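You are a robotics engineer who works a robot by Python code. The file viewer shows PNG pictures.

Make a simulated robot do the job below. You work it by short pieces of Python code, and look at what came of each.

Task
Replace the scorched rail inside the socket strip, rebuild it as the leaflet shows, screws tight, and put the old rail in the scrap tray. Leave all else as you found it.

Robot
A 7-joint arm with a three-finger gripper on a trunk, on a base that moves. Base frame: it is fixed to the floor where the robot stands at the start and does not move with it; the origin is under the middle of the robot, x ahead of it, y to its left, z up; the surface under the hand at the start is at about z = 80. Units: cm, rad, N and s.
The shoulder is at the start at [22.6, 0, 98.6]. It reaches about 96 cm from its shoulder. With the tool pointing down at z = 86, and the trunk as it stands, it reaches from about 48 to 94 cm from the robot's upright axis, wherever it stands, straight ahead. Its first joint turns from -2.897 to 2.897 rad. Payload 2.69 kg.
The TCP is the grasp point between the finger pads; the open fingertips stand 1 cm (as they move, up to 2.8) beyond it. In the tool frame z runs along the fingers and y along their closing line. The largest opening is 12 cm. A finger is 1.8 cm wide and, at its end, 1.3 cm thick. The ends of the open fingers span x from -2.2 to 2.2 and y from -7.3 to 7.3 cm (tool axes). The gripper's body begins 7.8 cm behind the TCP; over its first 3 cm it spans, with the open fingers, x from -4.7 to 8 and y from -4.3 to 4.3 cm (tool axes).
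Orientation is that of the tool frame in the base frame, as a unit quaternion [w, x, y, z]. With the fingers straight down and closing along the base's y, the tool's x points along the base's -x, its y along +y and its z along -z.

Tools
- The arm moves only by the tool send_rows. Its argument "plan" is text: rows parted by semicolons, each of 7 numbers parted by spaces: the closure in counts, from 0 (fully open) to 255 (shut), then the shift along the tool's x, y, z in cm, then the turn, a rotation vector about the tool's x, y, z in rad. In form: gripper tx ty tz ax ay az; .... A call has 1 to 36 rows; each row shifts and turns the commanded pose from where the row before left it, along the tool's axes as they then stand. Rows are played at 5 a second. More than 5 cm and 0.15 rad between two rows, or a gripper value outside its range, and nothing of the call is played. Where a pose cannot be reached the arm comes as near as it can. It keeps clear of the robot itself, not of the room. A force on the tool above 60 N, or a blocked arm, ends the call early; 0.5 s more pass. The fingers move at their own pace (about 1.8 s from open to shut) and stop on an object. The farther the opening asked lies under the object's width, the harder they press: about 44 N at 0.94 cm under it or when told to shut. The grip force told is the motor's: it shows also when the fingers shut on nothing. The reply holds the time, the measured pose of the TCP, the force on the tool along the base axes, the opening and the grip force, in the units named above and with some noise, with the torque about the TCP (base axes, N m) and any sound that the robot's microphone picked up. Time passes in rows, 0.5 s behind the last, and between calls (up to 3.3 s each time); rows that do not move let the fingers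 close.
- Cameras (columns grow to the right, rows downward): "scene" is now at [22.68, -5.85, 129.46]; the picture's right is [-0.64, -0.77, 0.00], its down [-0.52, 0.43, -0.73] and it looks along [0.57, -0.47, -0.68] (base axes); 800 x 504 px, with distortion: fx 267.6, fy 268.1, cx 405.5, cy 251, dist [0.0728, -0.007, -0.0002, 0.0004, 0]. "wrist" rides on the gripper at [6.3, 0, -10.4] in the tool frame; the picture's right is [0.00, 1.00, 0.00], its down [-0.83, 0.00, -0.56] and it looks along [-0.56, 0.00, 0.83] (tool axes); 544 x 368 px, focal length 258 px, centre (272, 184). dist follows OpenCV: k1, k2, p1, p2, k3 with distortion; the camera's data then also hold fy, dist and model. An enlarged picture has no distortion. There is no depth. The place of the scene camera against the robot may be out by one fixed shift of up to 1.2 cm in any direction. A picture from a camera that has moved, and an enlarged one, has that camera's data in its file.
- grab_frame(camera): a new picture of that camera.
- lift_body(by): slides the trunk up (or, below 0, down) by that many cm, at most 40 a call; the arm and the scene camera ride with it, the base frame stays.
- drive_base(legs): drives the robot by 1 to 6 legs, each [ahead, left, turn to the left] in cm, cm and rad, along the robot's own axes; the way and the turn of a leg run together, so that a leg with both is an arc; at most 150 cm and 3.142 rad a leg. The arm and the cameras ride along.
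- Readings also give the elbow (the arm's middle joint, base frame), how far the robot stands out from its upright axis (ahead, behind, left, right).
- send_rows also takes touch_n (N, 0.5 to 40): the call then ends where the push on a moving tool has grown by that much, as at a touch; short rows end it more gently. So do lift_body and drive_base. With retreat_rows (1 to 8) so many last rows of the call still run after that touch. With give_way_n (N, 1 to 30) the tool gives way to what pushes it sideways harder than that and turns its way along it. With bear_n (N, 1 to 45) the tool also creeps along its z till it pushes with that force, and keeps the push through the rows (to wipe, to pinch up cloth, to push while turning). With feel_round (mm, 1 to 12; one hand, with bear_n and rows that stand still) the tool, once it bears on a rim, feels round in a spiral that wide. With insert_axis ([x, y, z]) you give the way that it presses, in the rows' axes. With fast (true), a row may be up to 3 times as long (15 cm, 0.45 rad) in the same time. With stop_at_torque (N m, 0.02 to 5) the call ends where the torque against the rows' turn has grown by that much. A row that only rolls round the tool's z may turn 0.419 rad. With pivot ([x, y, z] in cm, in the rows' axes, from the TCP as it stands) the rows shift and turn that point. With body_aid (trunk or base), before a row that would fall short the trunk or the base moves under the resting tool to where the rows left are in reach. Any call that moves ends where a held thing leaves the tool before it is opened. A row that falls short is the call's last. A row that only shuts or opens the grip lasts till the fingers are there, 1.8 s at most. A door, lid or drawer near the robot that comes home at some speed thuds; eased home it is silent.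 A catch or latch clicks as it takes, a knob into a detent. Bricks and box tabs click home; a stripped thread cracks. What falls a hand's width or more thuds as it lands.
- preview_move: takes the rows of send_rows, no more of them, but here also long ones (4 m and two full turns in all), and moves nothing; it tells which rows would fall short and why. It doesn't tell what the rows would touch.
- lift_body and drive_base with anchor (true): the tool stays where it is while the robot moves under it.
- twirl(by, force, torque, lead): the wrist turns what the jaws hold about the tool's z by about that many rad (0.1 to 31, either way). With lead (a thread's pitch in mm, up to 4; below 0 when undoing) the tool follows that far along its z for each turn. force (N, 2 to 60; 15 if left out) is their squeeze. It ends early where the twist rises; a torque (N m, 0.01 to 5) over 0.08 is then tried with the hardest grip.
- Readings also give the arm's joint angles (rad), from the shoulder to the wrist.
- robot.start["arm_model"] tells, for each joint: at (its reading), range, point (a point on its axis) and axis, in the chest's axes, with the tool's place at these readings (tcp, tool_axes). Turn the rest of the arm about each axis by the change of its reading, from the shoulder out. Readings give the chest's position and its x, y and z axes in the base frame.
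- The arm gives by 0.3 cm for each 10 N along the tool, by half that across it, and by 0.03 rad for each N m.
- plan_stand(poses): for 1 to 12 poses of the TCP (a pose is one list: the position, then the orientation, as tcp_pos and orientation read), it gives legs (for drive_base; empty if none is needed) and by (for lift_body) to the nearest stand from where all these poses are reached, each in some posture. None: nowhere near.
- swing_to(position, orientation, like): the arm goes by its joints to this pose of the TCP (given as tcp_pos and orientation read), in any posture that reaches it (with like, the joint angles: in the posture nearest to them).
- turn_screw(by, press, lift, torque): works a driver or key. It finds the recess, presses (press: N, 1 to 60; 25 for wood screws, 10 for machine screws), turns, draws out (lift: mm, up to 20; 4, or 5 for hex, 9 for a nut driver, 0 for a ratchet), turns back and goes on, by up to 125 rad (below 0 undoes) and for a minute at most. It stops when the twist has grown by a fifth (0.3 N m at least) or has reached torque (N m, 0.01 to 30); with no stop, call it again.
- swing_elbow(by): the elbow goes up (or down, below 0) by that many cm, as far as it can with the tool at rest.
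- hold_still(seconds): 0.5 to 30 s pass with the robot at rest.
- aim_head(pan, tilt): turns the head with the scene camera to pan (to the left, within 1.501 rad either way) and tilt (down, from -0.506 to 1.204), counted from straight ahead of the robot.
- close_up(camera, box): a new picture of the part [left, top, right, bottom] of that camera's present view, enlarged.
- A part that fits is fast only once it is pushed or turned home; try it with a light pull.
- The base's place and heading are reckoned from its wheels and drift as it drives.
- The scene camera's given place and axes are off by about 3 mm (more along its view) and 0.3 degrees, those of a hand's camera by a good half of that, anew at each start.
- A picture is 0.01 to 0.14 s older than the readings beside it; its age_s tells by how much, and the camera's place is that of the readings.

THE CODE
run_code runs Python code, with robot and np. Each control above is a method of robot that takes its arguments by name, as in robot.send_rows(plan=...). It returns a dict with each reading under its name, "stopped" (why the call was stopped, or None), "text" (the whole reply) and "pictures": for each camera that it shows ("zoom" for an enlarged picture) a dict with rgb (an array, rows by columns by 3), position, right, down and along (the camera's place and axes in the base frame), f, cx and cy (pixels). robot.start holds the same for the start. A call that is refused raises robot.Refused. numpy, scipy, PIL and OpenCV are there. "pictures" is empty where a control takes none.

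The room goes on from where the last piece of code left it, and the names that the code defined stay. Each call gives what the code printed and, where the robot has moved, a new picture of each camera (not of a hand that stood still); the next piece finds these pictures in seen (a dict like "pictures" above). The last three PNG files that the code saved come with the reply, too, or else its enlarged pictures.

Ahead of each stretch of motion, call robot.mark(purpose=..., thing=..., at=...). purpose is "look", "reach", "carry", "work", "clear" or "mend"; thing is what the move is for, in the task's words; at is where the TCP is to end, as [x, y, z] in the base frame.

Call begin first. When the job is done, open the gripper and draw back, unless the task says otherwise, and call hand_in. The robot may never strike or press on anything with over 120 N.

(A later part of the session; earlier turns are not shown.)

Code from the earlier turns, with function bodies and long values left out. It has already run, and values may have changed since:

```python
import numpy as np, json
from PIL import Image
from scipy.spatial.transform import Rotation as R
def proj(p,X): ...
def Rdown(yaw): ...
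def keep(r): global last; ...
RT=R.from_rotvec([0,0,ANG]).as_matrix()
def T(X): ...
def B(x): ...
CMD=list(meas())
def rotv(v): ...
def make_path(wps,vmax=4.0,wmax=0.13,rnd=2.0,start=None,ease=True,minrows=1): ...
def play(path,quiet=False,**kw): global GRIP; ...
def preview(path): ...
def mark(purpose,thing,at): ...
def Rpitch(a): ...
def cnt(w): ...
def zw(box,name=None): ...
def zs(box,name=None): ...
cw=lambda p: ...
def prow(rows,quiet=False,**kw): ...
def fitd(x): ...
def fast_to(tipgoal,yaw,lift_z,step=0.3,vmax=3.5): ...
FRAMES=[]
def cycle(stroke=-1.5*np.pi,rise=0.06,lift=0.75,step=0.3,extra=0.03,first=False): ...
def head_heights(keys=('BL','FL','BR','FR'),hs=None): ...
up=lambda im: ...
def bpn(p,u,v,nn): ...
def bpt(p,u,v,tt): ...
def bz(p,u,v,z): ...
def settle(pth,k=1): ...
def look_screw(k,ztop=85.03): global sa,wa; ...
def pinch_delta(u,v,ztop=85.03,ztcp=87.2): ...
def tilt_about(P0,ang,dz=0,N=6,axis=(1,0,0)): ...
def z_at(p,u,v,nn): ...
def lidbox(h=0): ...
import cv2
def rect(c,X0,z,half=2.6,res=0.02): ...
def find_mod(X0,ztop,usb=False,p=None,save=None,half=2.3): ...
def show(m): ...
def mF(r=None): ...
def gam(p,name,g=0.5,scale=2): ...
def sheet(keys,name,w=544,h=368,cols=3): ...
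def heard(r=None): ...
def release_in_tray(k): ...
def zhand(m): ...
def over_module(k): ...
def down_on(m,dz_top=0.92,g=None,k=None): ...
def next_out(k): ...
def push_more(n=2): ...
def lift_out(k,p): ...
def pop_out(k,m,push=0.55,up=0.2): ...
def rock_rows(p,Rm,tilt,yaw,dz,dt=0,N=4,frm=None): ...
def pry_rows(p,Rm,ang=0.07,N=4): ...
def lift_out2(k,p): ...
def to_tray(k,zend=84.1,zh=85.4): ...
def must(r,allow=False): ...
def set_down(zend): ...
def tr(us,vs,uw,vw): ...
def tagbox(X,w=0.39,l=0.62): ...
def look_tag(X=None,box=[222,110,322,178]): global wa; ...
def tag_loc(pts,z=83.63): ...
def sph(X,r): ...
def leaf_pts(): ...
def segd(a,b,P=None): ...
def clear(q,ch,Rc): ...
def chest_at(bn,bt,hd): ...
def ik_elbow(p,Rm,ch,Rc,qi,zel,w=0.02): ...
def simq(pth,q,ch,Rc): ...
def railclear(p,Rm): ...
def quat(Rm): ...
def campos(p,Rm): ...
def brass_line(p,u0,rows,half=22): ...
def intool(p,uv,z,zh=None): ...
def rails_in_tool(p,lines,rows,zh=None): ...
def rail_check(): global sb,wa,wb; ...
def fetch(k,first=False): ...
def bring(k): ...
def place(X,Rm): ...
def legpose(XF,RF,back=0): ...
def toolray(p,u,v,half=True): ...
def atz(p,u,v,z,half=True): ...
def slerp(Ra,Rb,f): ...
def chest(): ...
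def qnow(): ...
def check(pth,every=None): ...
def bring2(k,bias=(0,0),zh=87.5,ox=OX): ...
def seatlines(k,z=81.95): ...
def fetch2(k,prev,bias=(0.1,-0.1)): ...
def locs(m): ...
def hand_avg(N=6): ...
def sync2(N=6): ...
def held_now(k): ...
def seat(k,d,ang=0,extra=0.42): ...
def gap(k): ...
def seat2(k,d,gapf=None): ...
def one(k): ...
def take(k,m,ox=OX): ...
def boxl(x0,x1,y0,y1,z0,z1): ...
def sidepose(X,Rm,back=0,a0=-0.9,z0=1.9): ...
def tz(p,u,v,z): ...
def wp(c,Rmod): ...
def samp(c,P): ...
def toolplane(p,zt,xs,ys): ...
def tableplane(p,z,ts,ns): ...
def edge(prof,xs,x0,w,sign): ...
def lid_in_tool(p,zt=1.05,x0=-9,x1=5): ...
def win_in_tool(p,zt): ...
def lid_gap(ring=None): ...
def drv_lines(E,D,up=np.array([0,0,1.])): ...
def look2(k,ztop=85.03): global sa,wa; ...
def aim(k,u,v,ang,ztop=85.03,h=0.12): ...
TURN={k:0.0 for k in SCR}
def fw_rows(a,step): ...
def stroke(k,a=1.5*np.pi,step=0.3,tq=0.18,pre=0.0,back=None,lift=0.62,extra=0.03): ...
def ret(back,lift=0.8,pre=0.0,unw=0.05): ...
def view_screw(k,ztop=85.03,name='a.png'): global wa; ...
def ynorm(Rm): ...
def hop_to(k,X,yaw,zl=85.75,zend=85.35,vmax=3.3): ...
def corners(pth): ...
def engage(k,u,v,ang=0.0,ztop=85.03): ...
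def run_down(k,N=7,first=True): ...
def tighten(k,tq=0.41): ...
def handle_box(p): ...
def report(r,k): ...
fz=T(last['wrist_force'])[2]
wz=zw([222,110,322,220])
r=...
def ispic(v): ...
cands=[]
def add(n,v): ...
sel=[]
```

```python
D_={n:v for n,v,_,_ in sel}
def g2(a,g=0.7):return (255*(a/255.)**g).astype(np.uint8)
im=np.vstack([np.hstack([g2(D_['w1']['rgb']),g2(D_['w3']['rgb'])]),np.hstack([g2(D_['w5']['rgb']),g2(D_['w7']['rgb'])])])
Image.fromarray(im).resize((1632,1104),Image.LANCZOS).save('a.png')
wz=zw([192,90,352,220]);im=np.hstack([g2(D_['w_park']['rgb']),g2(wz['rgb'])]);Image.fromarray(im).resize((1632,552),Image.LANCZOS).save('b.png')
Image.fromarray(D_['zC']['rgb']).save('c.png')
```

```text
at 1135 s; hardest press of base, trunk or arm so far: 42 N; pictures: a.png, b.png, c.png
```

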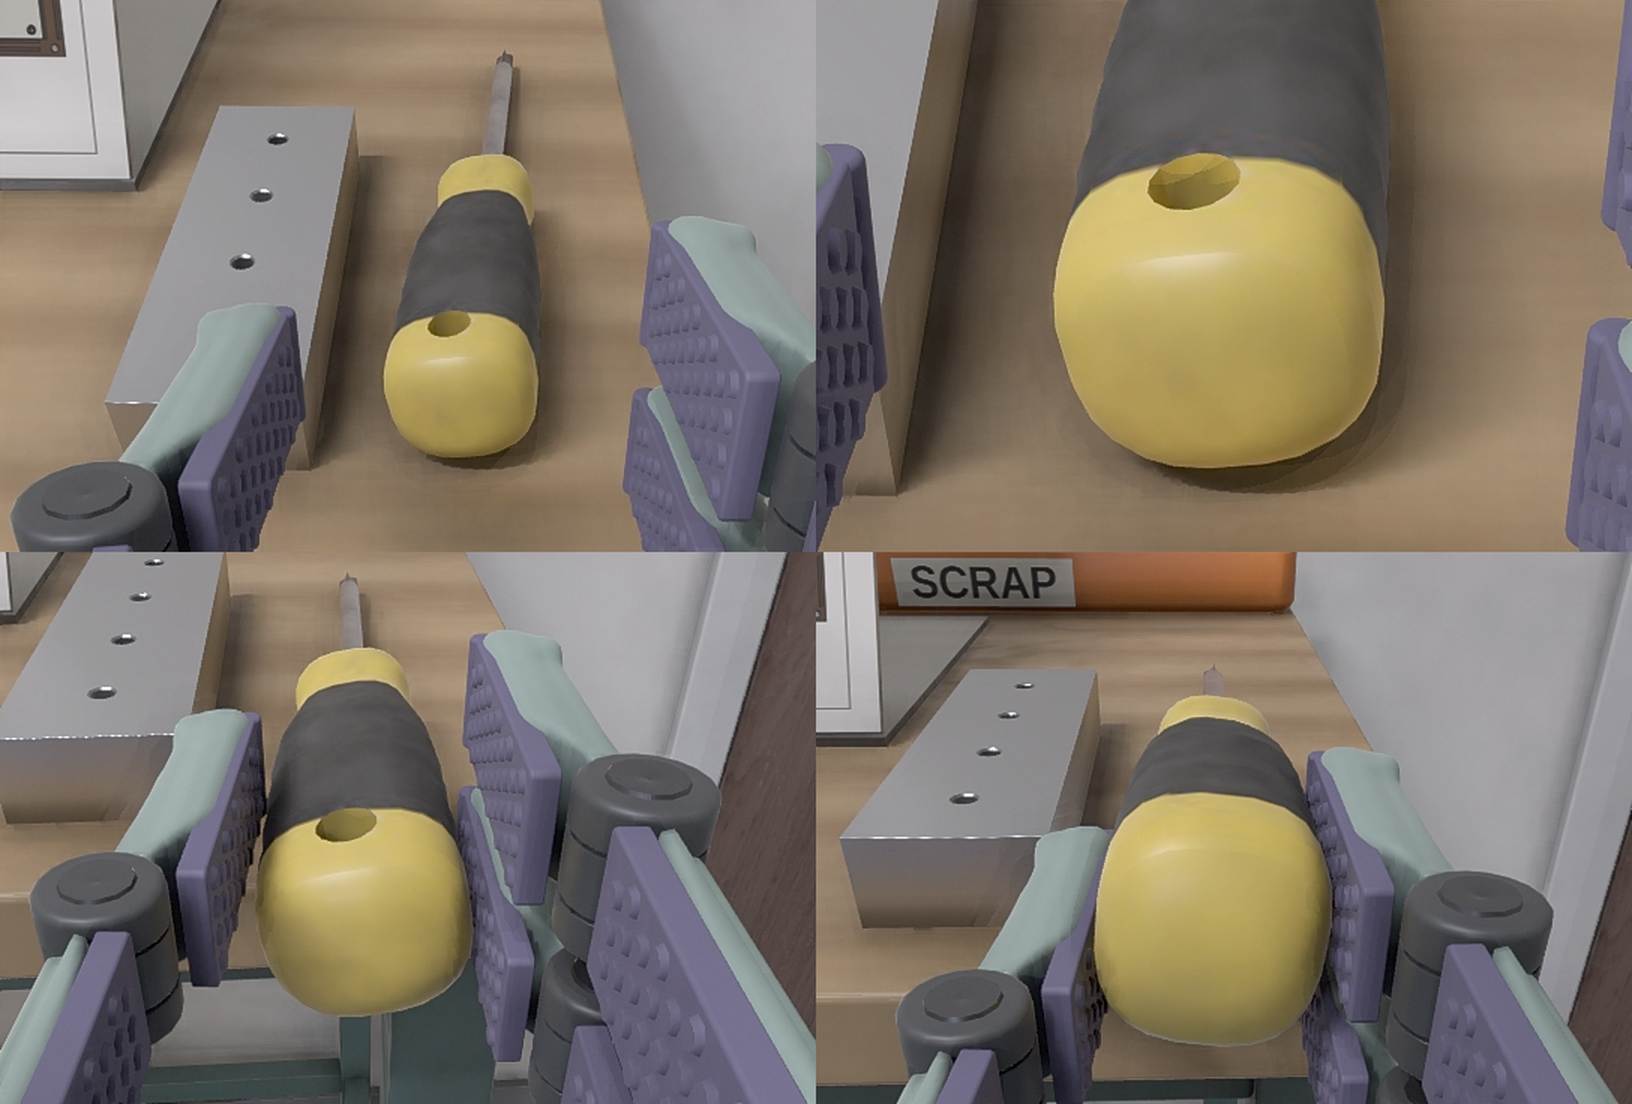

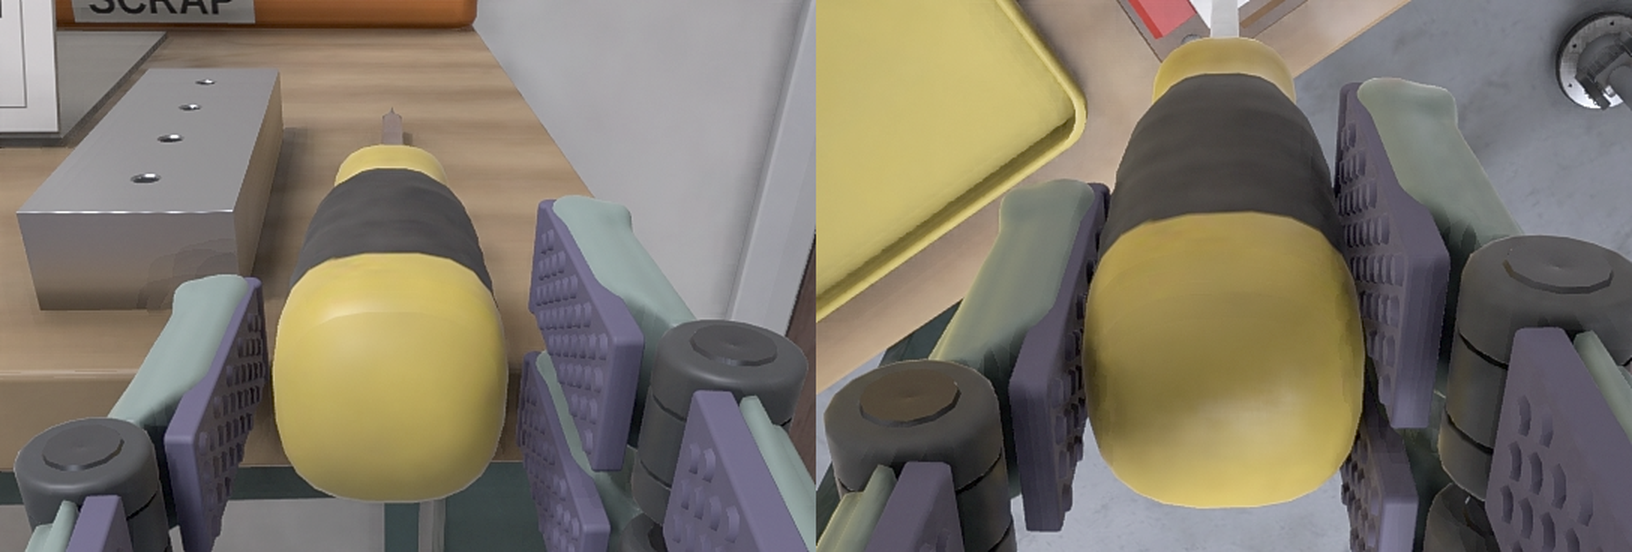

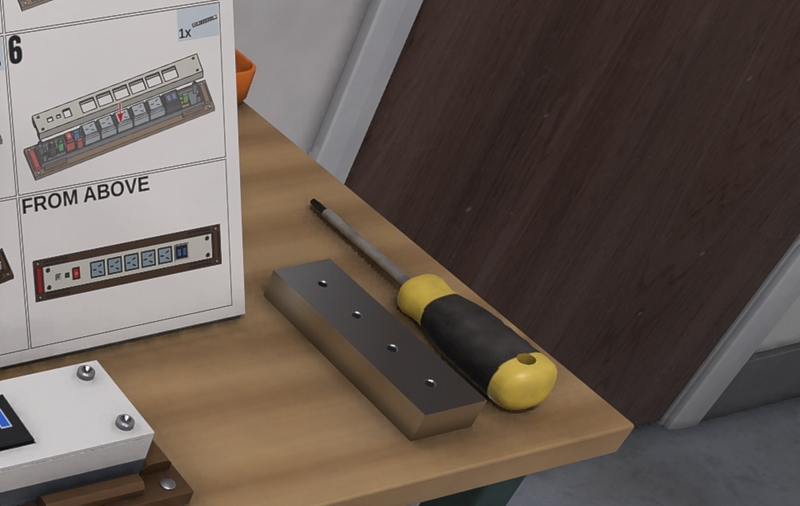

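```python
TIP=np.array([-0.1,0.13,19.0])
Rk=rotv([0,0,-0.068])@Rpitch(0.052)@rotv([0,0,1.45]);pK=np.array([51.8,-55.15,81.62])
a=CMD[0].copy();Ra=CMD[1]@rotv([0,0,-0.06])
p0=[(a+[0,0,0.45],Ra,255),(a+[0,0,1.1],Ra,255)]
wps=[(a+[0,-0.3,2.6],Ra,None),(np.array([59.5,-25,105.8]),Rdown(2.3),None),(np.array([57.5,-42,104.8]),rotv([0,0,-0.6])@Rpitch(1.2)@rotv([0,0,0.45]),None),(np.array([54,-52.8,94.5]),rotv([0,0,-0.12])@Rpitch(0.45)@rotv([0,0,1.15]),None),(pK+[-0.1,0,4.5],Rk,None),(pK+[-0.15,0,1.6],Rk,None)]
pR=p0+make_path(wps,vmax=2.9,wmax=0.115,rnd=1.3,start=p0[-1][:2]);print(len(pR));check(pR,9)
print(np.round([p+Rm@TIP for p,Rm,g in pR[::3]],1));preview(pR[:36]);
```

```text
34
0 [-0.93  1.92  1.07  2.04  1.02  1.82 -0.49] [45.3 29.  21.1 18. ] elbow [ 41.  37. 116.]
4 [-0.8   2.    1.07  1.99  0.96  1.8  -0.56] [44.9 28.8 20.  18. ] elbow [ 44.  34. 119.]
8 [-0.48  2.09  1.18  1.89  0.94  1.73 -0.65] [40.8 28.4 19.4 18.5] elbow [ 49.  25. 122.]
12 [-0.12  2.15  1.33  1.69  0.97  1.7  -0.67] [32.8 28.5 19.6 19.2] elbow [ 53.  15. 123.]
16 [ 0.18  2.16  1.45  1.55  1.11  1.61 -0.66] [29.1 28.8 21.  21.9] elbow [ 54.   6. 123.]
20 [ 0.46  2.17  1.6   1.49  1.36  1.46 -0.69] [29.5 29.9 22.9 25.8] elbow [ 52.  -2. 123.]
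24 [ 0.79  2.15  1.9   1.51  1.74  1.52 -0.86] [32.3 33.1 23.4 28.8] elbow [ 48. -11. 121.]
28 [ 1.13  2.    2.22  1.37  2.06  1.68 -0.9 ] [34.4 35.2 23.  30.2] elbow [ 42. -20. 115.]
33 [ 1.36  1.73  2.47  1.13  2.23  1.78 -0.84] [34.3 34.3 21.7 29.1] elbow [ 37. -25. 105.]
  limit margin [ 1.5  -0.01  0.09  0.53  0.63  0.16  2.09]
[[ 60.    8.9  84.4]
 [ 59.9   6.1  86.6]
 [ 59.7  -2.7  86.7]
 [ 59.6 -11.4  86.7]
 [ 59.4 -20.1  86.8]
 [ 60.3 -29.6  86.6]
 [ 62.2 -40.2  86.7]
 [ 65.2 -47.5  86. ]
 [ 68.8 -50.9  85.3]
 [ 70.9 -54.7  86. ]
 [ 71.  -55.7  85.2]
 [ 70.6 -56.4  82.1]]
every row is in reach
at 1135 s; hardest press of base, trunk or arm so far: 42 N; pictures: scene, wrist
```

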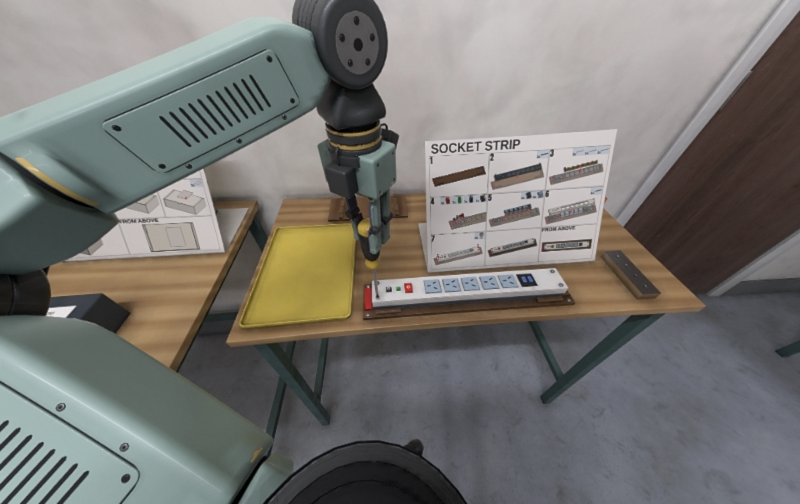

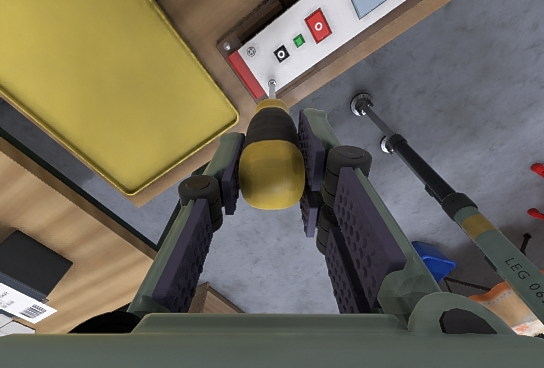

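```python
mark('carry','screwdriver',pK)
must(play(pR));assert last['gripper_width']>2.8
wz=zw([152,20,392,260],'a.png');tp,Rm=hand_avg();print(tp,Rm[:,2])
sa=zs([355,260,585,330],'b.png');head_heights()
```

```text
t=1142.3 tcp [ 51.84 -55.18  83.43] cmd [ 51.65 -55.15  83.22] rot err [ 0.001  0.004 -0.006] F [ 0.3 -0.4 -1.2] M [0.02 0.04 0.  ] w 2.91 gf 43.5 stop None
   q [1.286, 1.676, 2.314, 1.136, 2.398, 1.847, -0.771] elbow [ 39. -25. 104.] trunk [-60.1, 1.2]
   >> joints allow a turn about the tool's z of: [3.84, -2.443] | hardest press of base, trunk or arm so far: 42 N
[ 51.558 -55.165  83.477] [ 0.996 -0.072 -0.053]
at 1142 s; hardest press of base, trunk or arm so far: 42 N; pictures: scene, wrist, a.png, b.png, c.png
```

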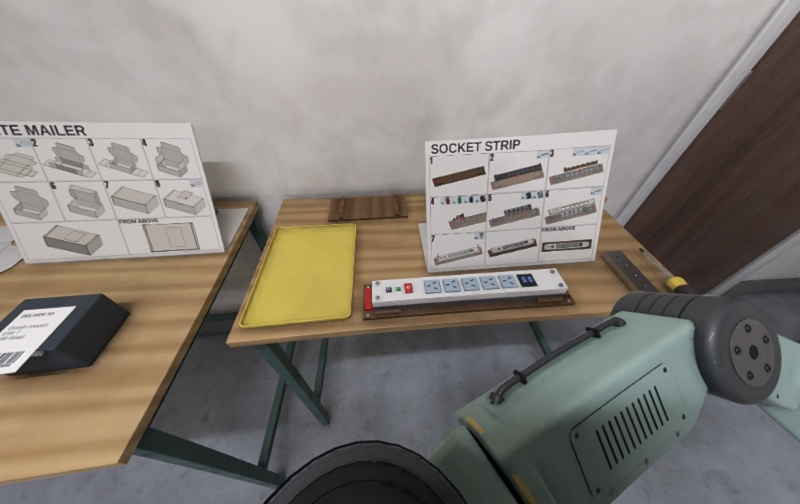

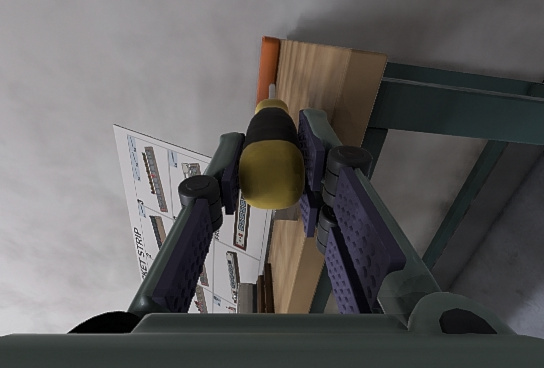

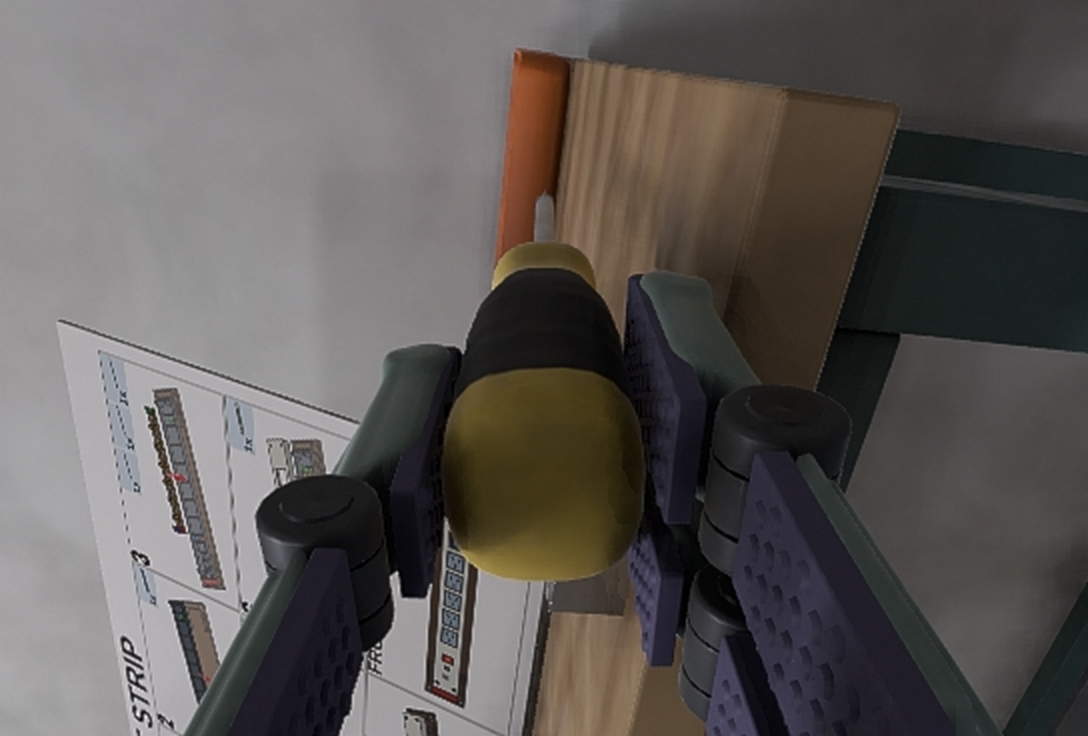

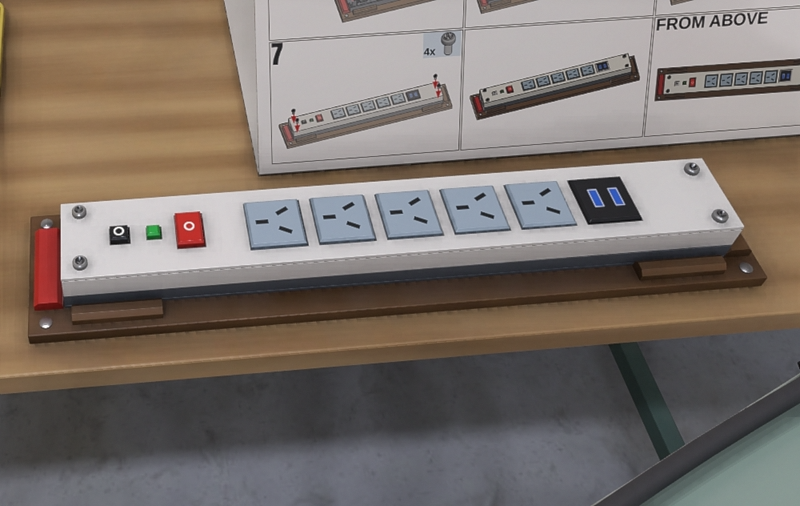

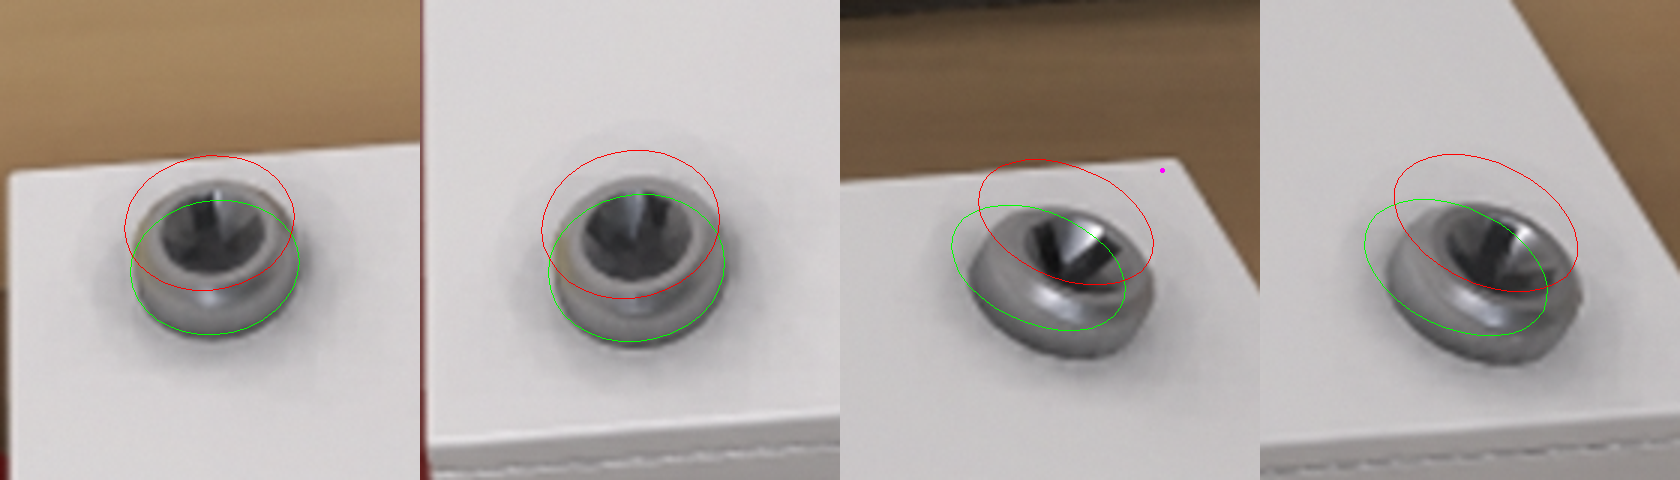

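```python
a=CMD[0].copy()
pth=make_path([(a+[0.2,0,-1.3],None,None)],vmax=0.5,ease=False)+make_path([(a+[0.2,0,-2.3],None,None)],vmax=0.2,ease=False,start=(a+[0.2,0,-1.3],CMD[1]))
r=play(pth,touch_n=3.2);print(heard(),hand_avg())
wz=zw([182,40,362,220]);gam(wz,'a.png',0.6)
```

```text
t=1144.5 tcp [ 52.03 -55.03  81.6 ] cmd [ 52.03 -55.03  81.6 ] rot err [0. 0. 0.] F [1.3 0.4 0.4] M [-0.01  0.03  0.  ] w 2.91 gf 43.6 stop stopped in row 9: the force on the tool changed by as much as was asked; the commanded pose now lies on the row's line, as far along as the tool got
   q [1.293, 1.642, 2.325, 1.108, 2.409, 1.836, -0.785] elbow [ 39. -25. 103.] trunk [-60.1, 1.2]
   >> joints allow a turn about the tool's z of: [3.84, -2.443] | hardest press of base, trunk or arm so far: 42 N | stopped in row 9: the force on the tool changed by as much as was asked; the commanded pose now lies on the row's line, as far along as the tool got
[] (array([ 51.914, -55.111,  81.715]), array([[-0.066, -0.061,  0.996],
       [-0.99 , -0.117, -0.073],
       [ 0.121, -0.991, -0.053]]))
at 1145 s; hardest press of base, trunk or arm so far: 42 N; pictures: scene, wrist, a.png
```

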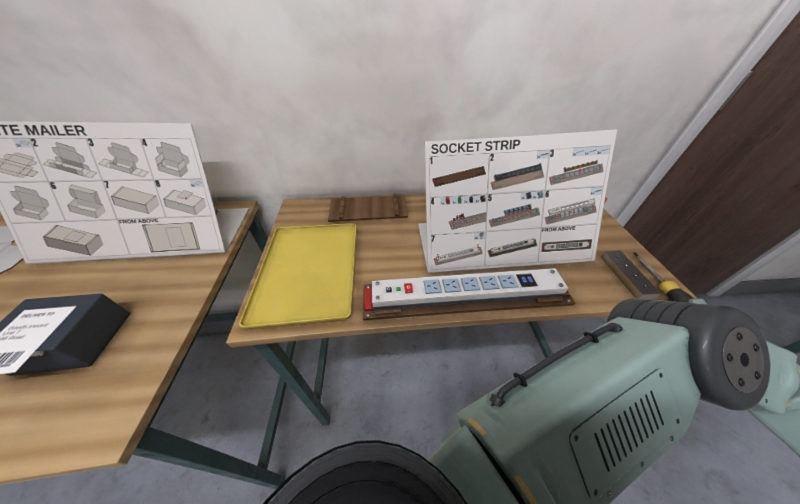

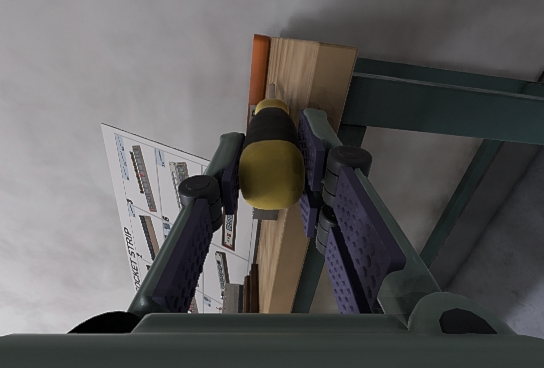

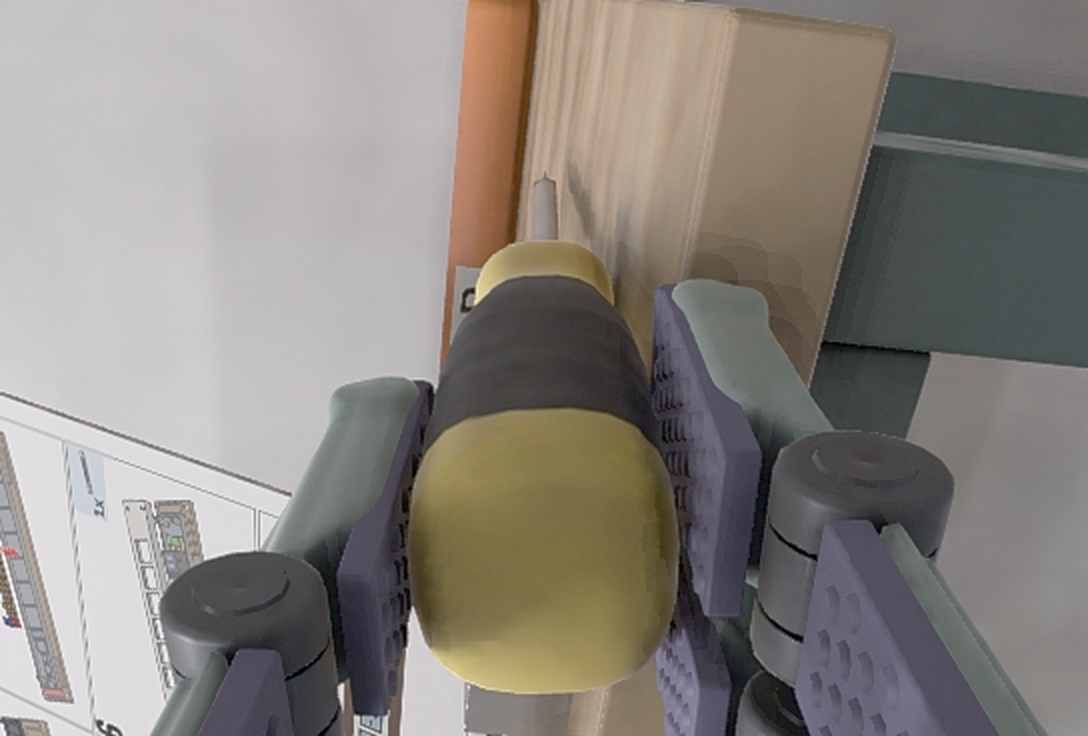

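```python
sync2()
a=CMD[0].copy();Ra=CMD[1].copy()
mark('reach','screwdriver',a+[0,0,1.2])
must(play([(a,Ra,cnt(3.4)),(a,Ra,cnt(5.0))],quiet=True))
wz=zw([182,40,362,220]);gam(wz,'b.png',0.6)
hb=handle_box(robot.grab_frame(camera='wrist')['pictures']['wrist']);print(hb,heard())
```

```text
sync [-0.12 -0.08  0.11] [ 0.001 -0.002 -0.   ]
[(np.int64(144), np.int64(211), np.int64(241), np.int64(293)), (np.int64(103), np.int64(114), np.int64(255), np.int64(276))] []
at 1146 s; hardest press of base, trunk or arm so far: 42 N; pictures: scene, wrist, b.png
```

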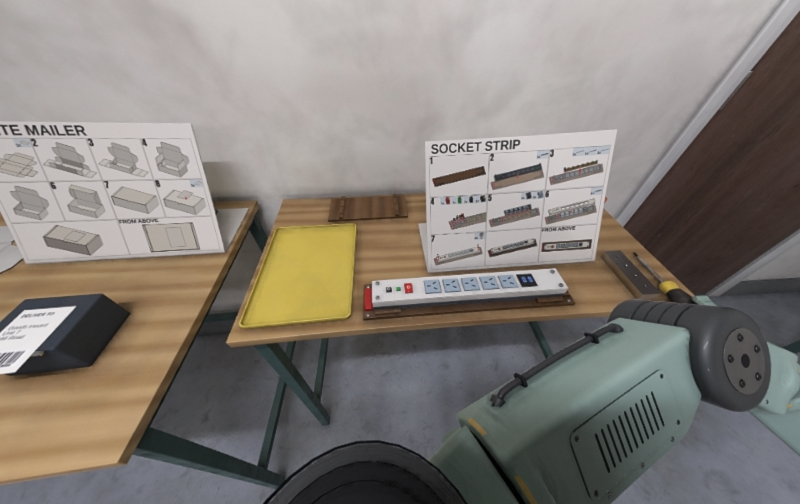

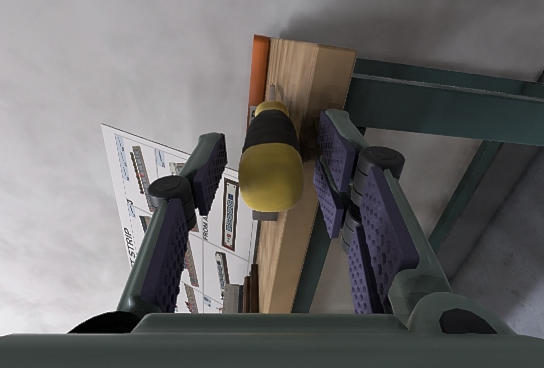

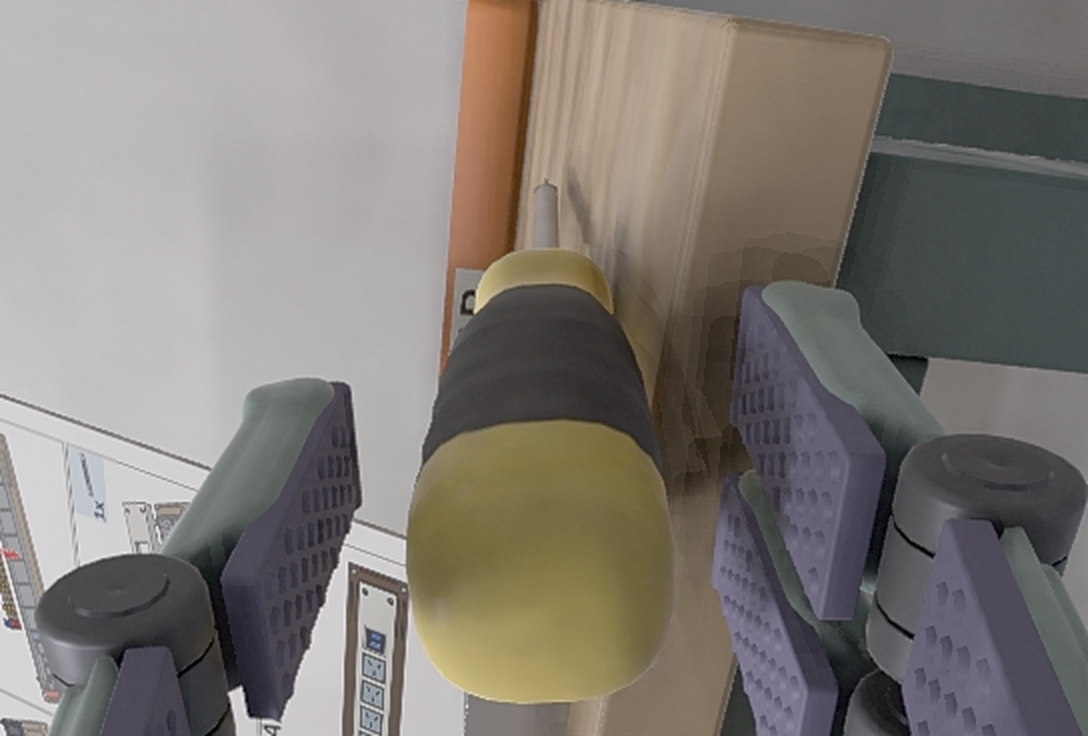

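```python
a=CMD[0].copy();Ra=CMD[1].copy();g=cnt(5.0)
Rl=rotv([0,0,-0.072])@Rpitch(0.055)
tot=R.from_matrix(Ra.T@Rl).as_rotvec();print(tot)
pth=[(a,Ra@rotv([0,0,-x]),g) for x in(0.15,0.45,0.75,1.0)]
pe=np.array([a[0]+0.05,a[1]+0.27,82.85])
pth+=make_path([(pe,Rl,cnt(4.3))],start=pth[-1][:2],vmax=0.45,wmax=0.125,ease=False)
must(play(pth))
wz=zw([182,70,362,260],'a.png');tp,Rm=hand_avg();print(tp,Rm[:,2])
```

```text
[-0.001 -0.002 -1.449]
t=1148.7 tcp [ 51.88 -54.96  82.93] cmd [ 51.96 -54.84  82.85] rot err [ 0.     0.    -0.001] F [ 0.7 -0.2  0.6] M [-0.    0.01 -0.02] w 4.24 gf 0.1 stop None
   q [1.241, 1.632, 2.222, 1.147, 2.501, 1.887, -2.18] elbow [ 40. -24. 102.] trunk [-60.1, 1.2]
   >> joints allow a turn about the tool's z of: [5.236, -0.873] | hardest press of base, trunk or arm so far: 42 N
[ 51.941 -54.907  82.954] [ 0.996 -0.071 -0.054]
at 1149 s; hardest press of base, trunk or arm so far: 42 N; pictures: scene, wrist, a.png
```

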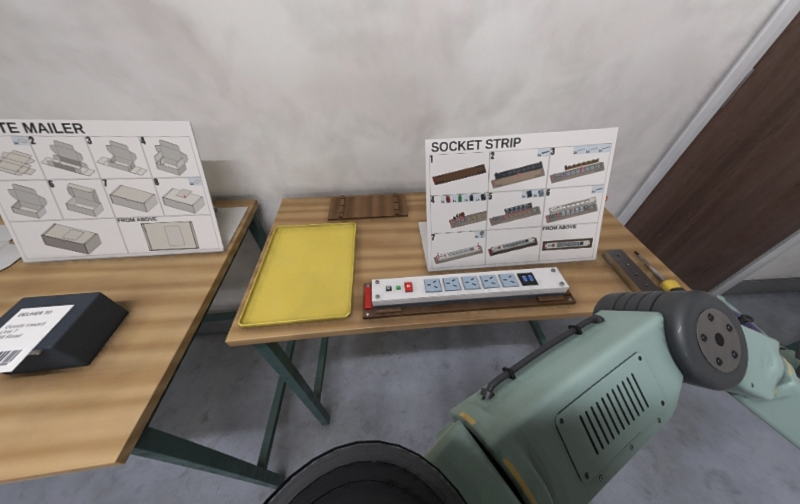

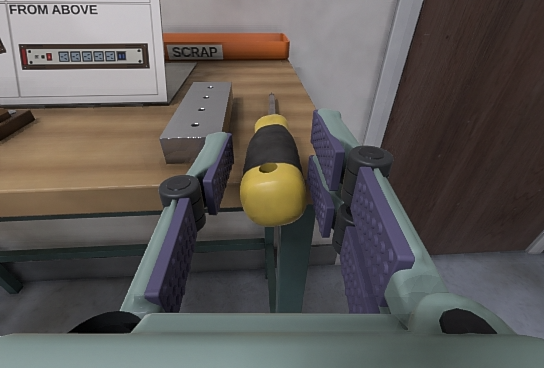

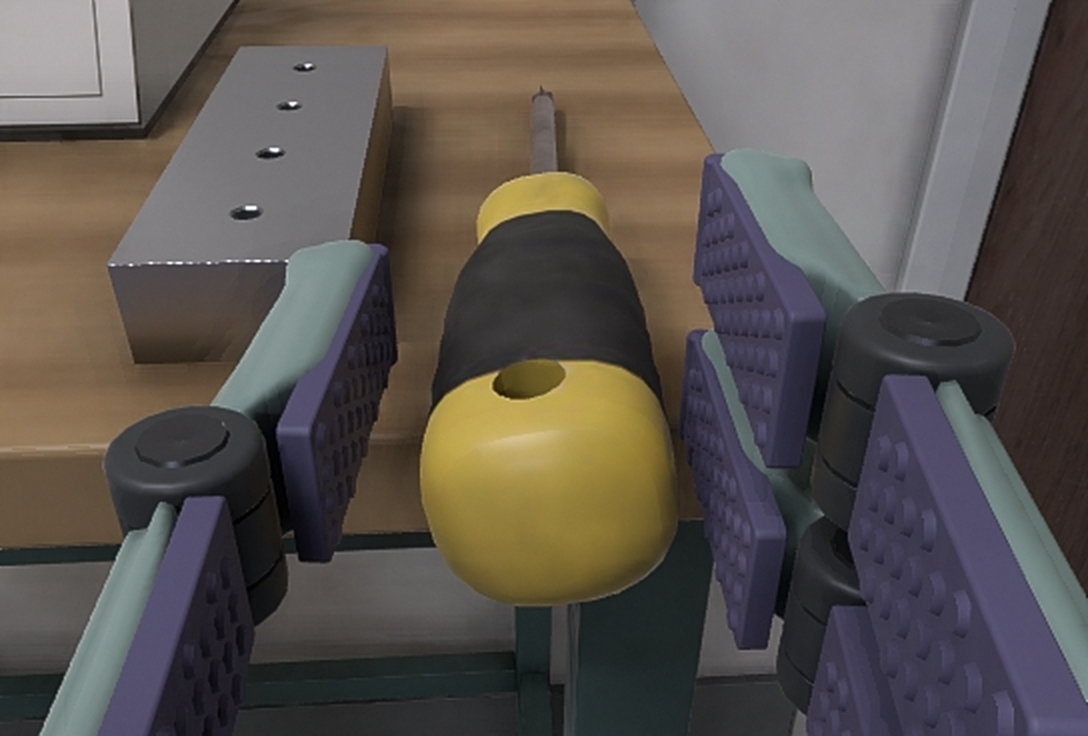

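```python
p=CMD[0]+[0,-0.08,-0.03];Rm=CMD[1].copy()
must(play([(p,Rm,cnt(3.6)),(p,Rm,cnt(2.85)),(p,Rm,cnt(2.85))]))
assert 3.0<last['gripper_width']<3.5
pe=p+[6.6,-0.62,0]
mark('carry','screwdriver',pe)
pth=make_path([(p+[0.6,-0.05,0.14],None,None),(pe+[-0.6,0.05,0.14],None,None),(pe,None,None)],vmax=0.9,rnd=0.3)
r=play(pth,touch_n=9)
wz=zw([152,60,392,280],'a.png');tp,Rm=hand_avg();print(tp,Rm[:,2],heard())
```

```text
t=1150.2 tcp [ 51.98 -55.01  82.94] cmd [ 51.96 -54.92  82.82] rot err [0.    0.    0.002] F [0.3 0.  0.2] M [0.03 0.05 0.02] w 3.38 gf 19.1 stop None
   q [1.244, 1.63, 2.222, 1.14, 2.501, 1.883, -2.176] elbow [ 40. -24. 102.] trunk [-59.6, 1.7]
   >> mean force: [0.19, 0.03, -0.08] | joints allow a turn about the tool's z of: [5.236, -0.873] | hardest press of base, trunk or arm so far: 42 N
t=1153.5 tcp [ 58.46 -55.69  82.97] cmd [ 58.56 -55.54  82.82] rot err [-0.002 -0.003  0.002] F [-3.6  0.4  6.2] M [-0.02 -0.07  0.02] w 3.38 gf 18.6 stop None
   q [1.185, 1.62, 2.246, 1.052, 2.539, 1.754, -2.14] elbow [ 42. -23. 102.] trunk [-59.6, 1.7]
   >> joints allow a turn about the tool's z of: [5.236, -0.873] | hardest press of base, trunk or arm so far: 42 N
[ 58.368 -55.558  82.857] [ 0.996 -0.071 -0.053] []
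at 1153 s; hardest press of base, trunk or arm so far: 42 N; pictures: scene, wrist, a.png
```

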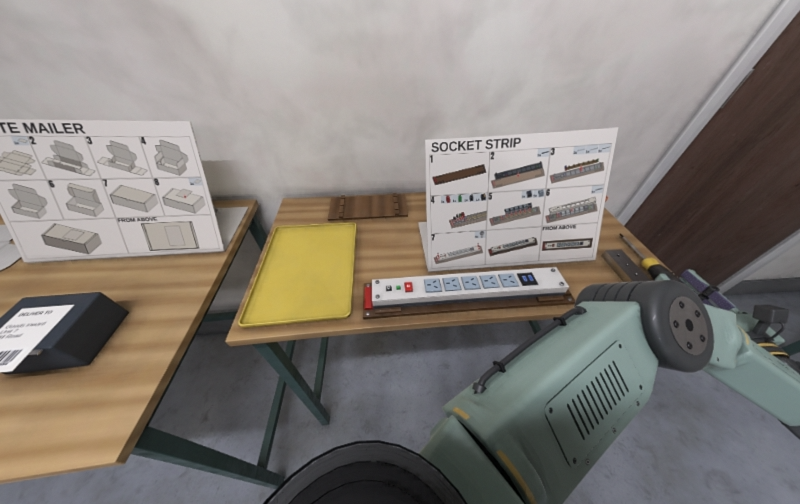

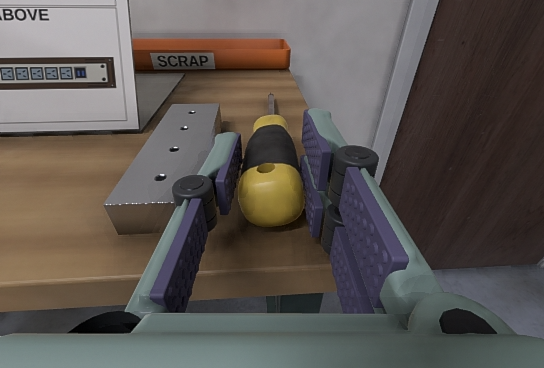

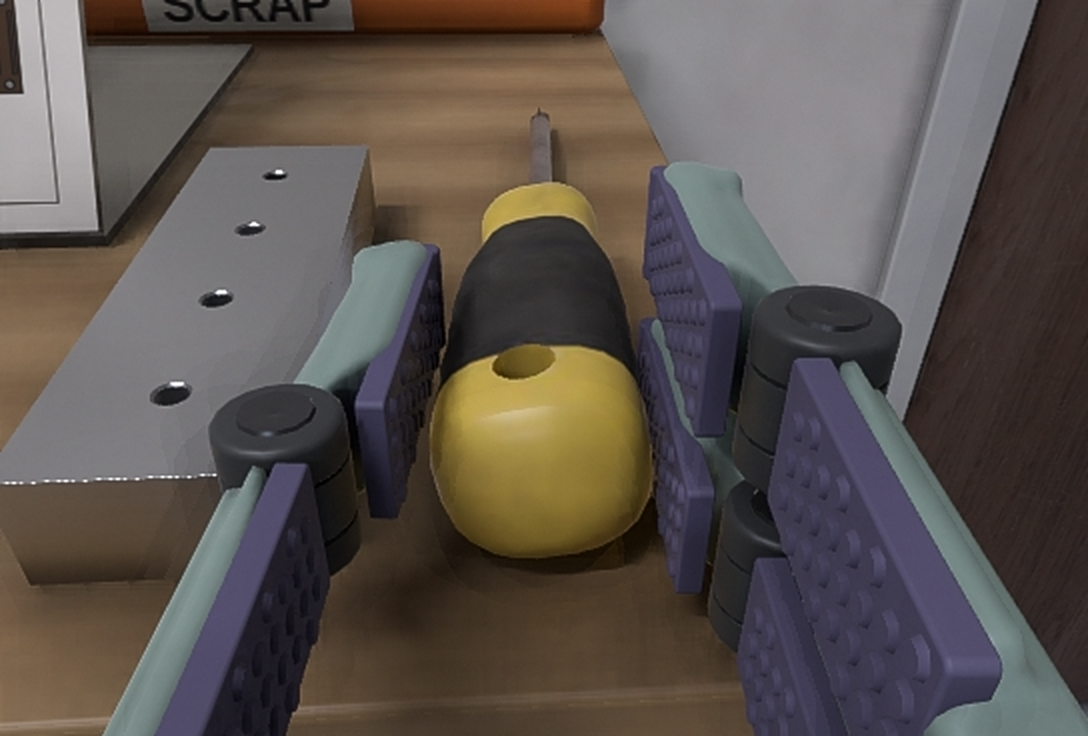

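```python
a=CMD[0].copy();Ra=CMD[1].copy()
fin=np.array([49.5,-53.5,97.0]);Rf=rotv([0,0,0.02])@Rpitch(0.25)
mark('clear','screwdriver',fin)
must(play([(a+[-0.05,0,0.14],Ra,cnt(3.6)),(a+[-0.05,0,0.14],Ra,cnt(4.1))],quiet=True))
wps=[(a+[-0.6,0.04,4.0],Ra,cnt(4.4)),(np.array([54.5,-54.8,91]),slerp(Ra,Rf,0.4),cnt(8)),(fin,Rf,0)]
pth=make_path(wps,vmax=2.0,wmax=0.1,rnd=1.0);check(pth,3)
must(play(pth+[pth[-1]]))
wz=zw([150,20,400,200],'a.png')
wz2=zw([170,25,300,85],'b.png')
```

```text
0 [ 1.17  1.64  2.24  1.09  2.53  1.77 -2.13] [27.9 27.7 15.8 21.9] elbow [ 42. -23. 102.]
4 [ 1.16  1.77  2.14  1.21  2.43  1.87 -2.07] [30.2 30.4 21.1 27.8] elbow [ 42. -22. 107.]
9 [ 1.17  1.88  1.99  1.26  2.28  1.99 -2.02] [33.2 33.9 28.6 34.9] elbow [ 41. -22. 111.]
  limit margin [1.69 0.28 0.33 1.05 0.33 0.02 0.87]
t=1156.7 tcp [ 49.64 -53.62  97.  ] cmd [ 49.5 -53.5  97. ] rot err [0.004 0.    0.004] F [-0.1 -0.2 -0.5] M [-0.   -0.02  0.03] w 12.02 gf 0.2 stop None
   q [1.176, 1.869, 2.0, 1.246, 2.279, 1.99, -2.016] elbow [ 41. -22. 112.] trunk [-60.3, 1.1]
   >> joints allow a turn about the tool's z of: [2.967, -0.873] | hardest press of base, trunk or arm so far: 42 N
at 1157 s; hardest press of base, trunk or arm so far: 42 N; pictures: scene, wrist, a.png, b.png
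```

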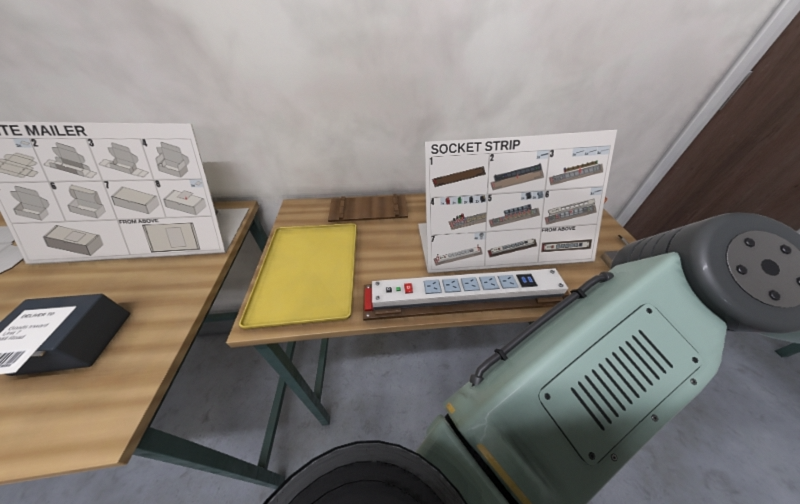

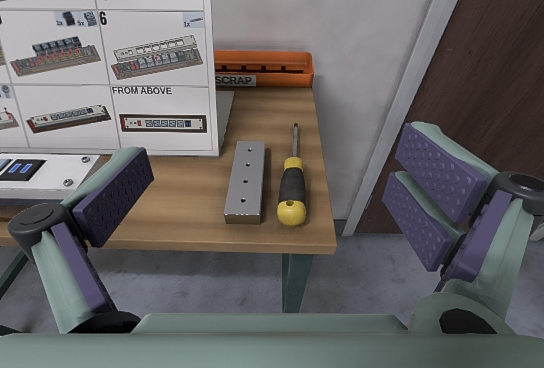

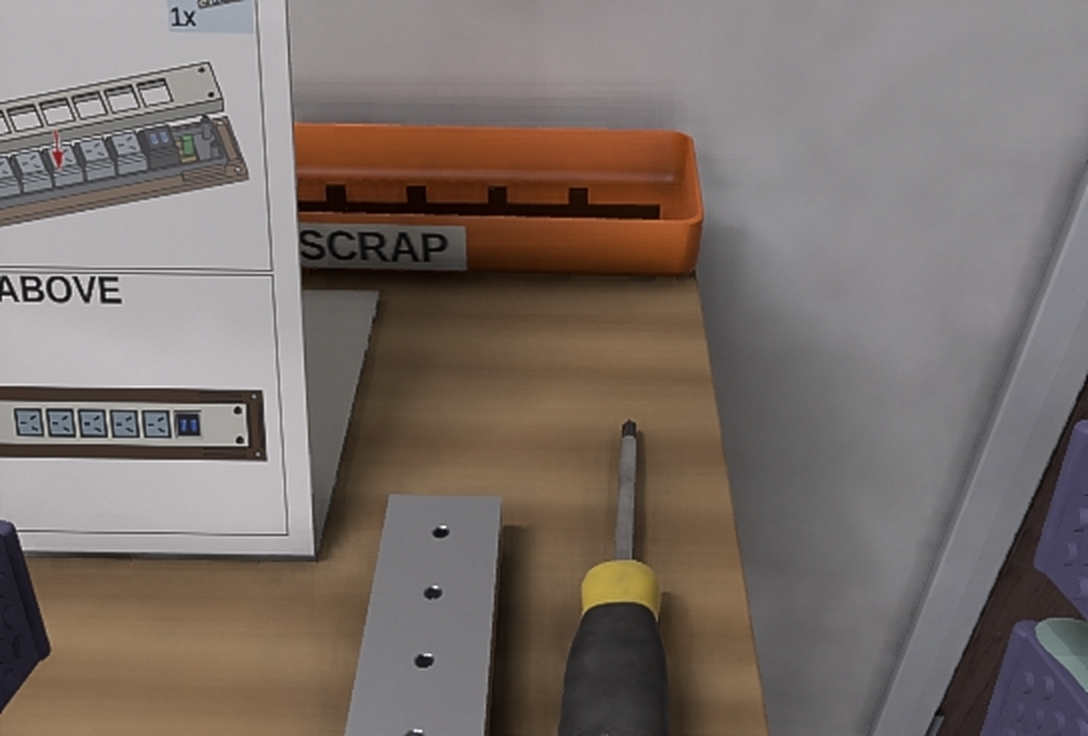

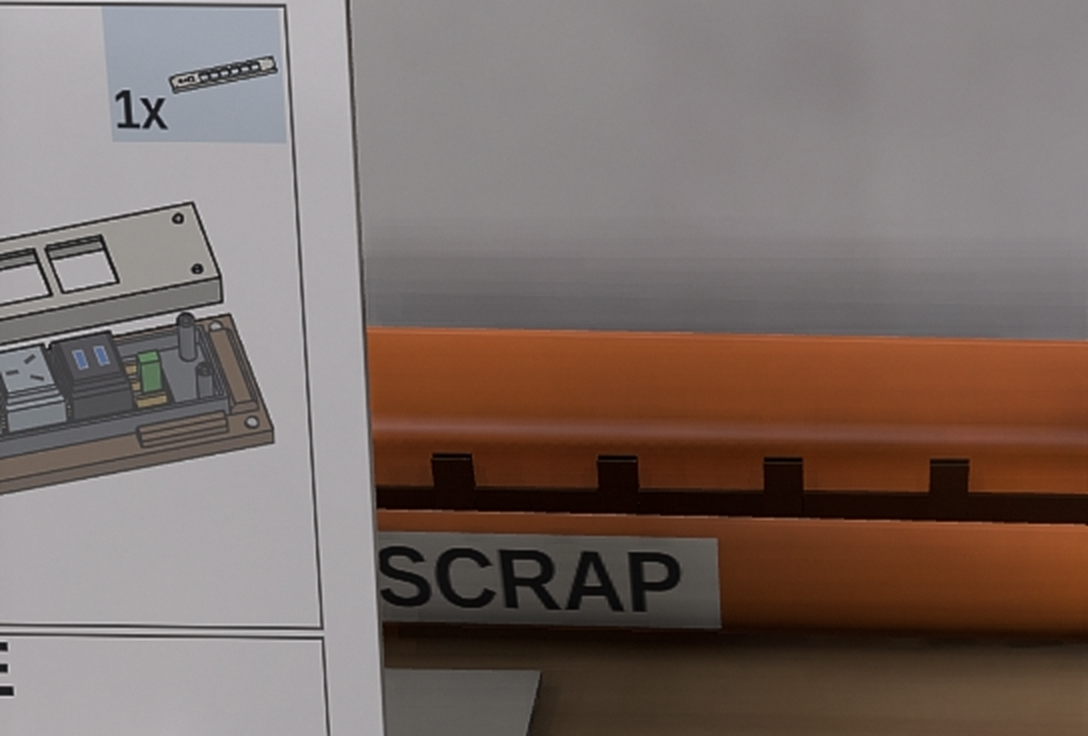

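```python
wz=zw([230,110,350,235]);
pw=robot.grab_frame(camera='wrist')['pictures']['wrist']
print('tip',bz(cw(pw),296.5,124,80.55).round(1),'hang hole',bz(cw(pw),290.5,204.5,83.2).round(1))
w1_=D_['w1'];print('at the start: tip',bz(cw(w1_),505/1.5,54/1.5,80.55).round(1),'hang hole',bz(cw(w1_),449/1.5,324/1.5,83.2).round(1))
s0=robot.start['pictures']['scene'];s1=robot.grab_frame(camera='scene')['pictures']['scene']
def topview(p,res=0.12):
    ts=np.arange(75,-65,-res);ns=np.arange(108,45,-res);Ng,Tg=np.meshgrid(ns,ts,indexing='ij')
    P=np.stack([Ng,Tg,np.full_like(Ng,80.8)],-1).reshape(-1,3)@RT.T-np.array(p['position'])
    w=P@np.array(p['along']);x=P@np.array(p['right'])/w;y=P@np.array(p['down'])/w
    k1,k2,p1,p2,k3=p['dist'];r2=x*x+y*y;c=1+k1*r2+k2*r2*r2
    u=(x*c*p['f']+p['cx']).reshape(Ng.shape).astype(np.float32);v=(y*c*p.get('fy',p['f'])+p['cy']).reshape(Ng.shape).astype(np.float32)
    u[(w.reshape(Ng.shape)<1)|(r2.reshape(Ng.shape)>4)]=-1
    return cv2.remap(p['rgb'],u,v,cv2.INTER_CUBIC)
Image.fromarray(np.vstack([topview(s0),topview(s1)])).save('a.png')
sa=zs([355,255,585,330],'b.png')
```

```text
tip [ 77.1 -57.   80.6] hang hole [ 58.2 -55.4  83.2]
at the start: tip [ 78.  -56.6  80.6] hang hole [ 59.  -55.   83.2]
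at 1157 s; hardest press of base, trunk or arm so far: 42 N; pictures: a.png, b.png
```

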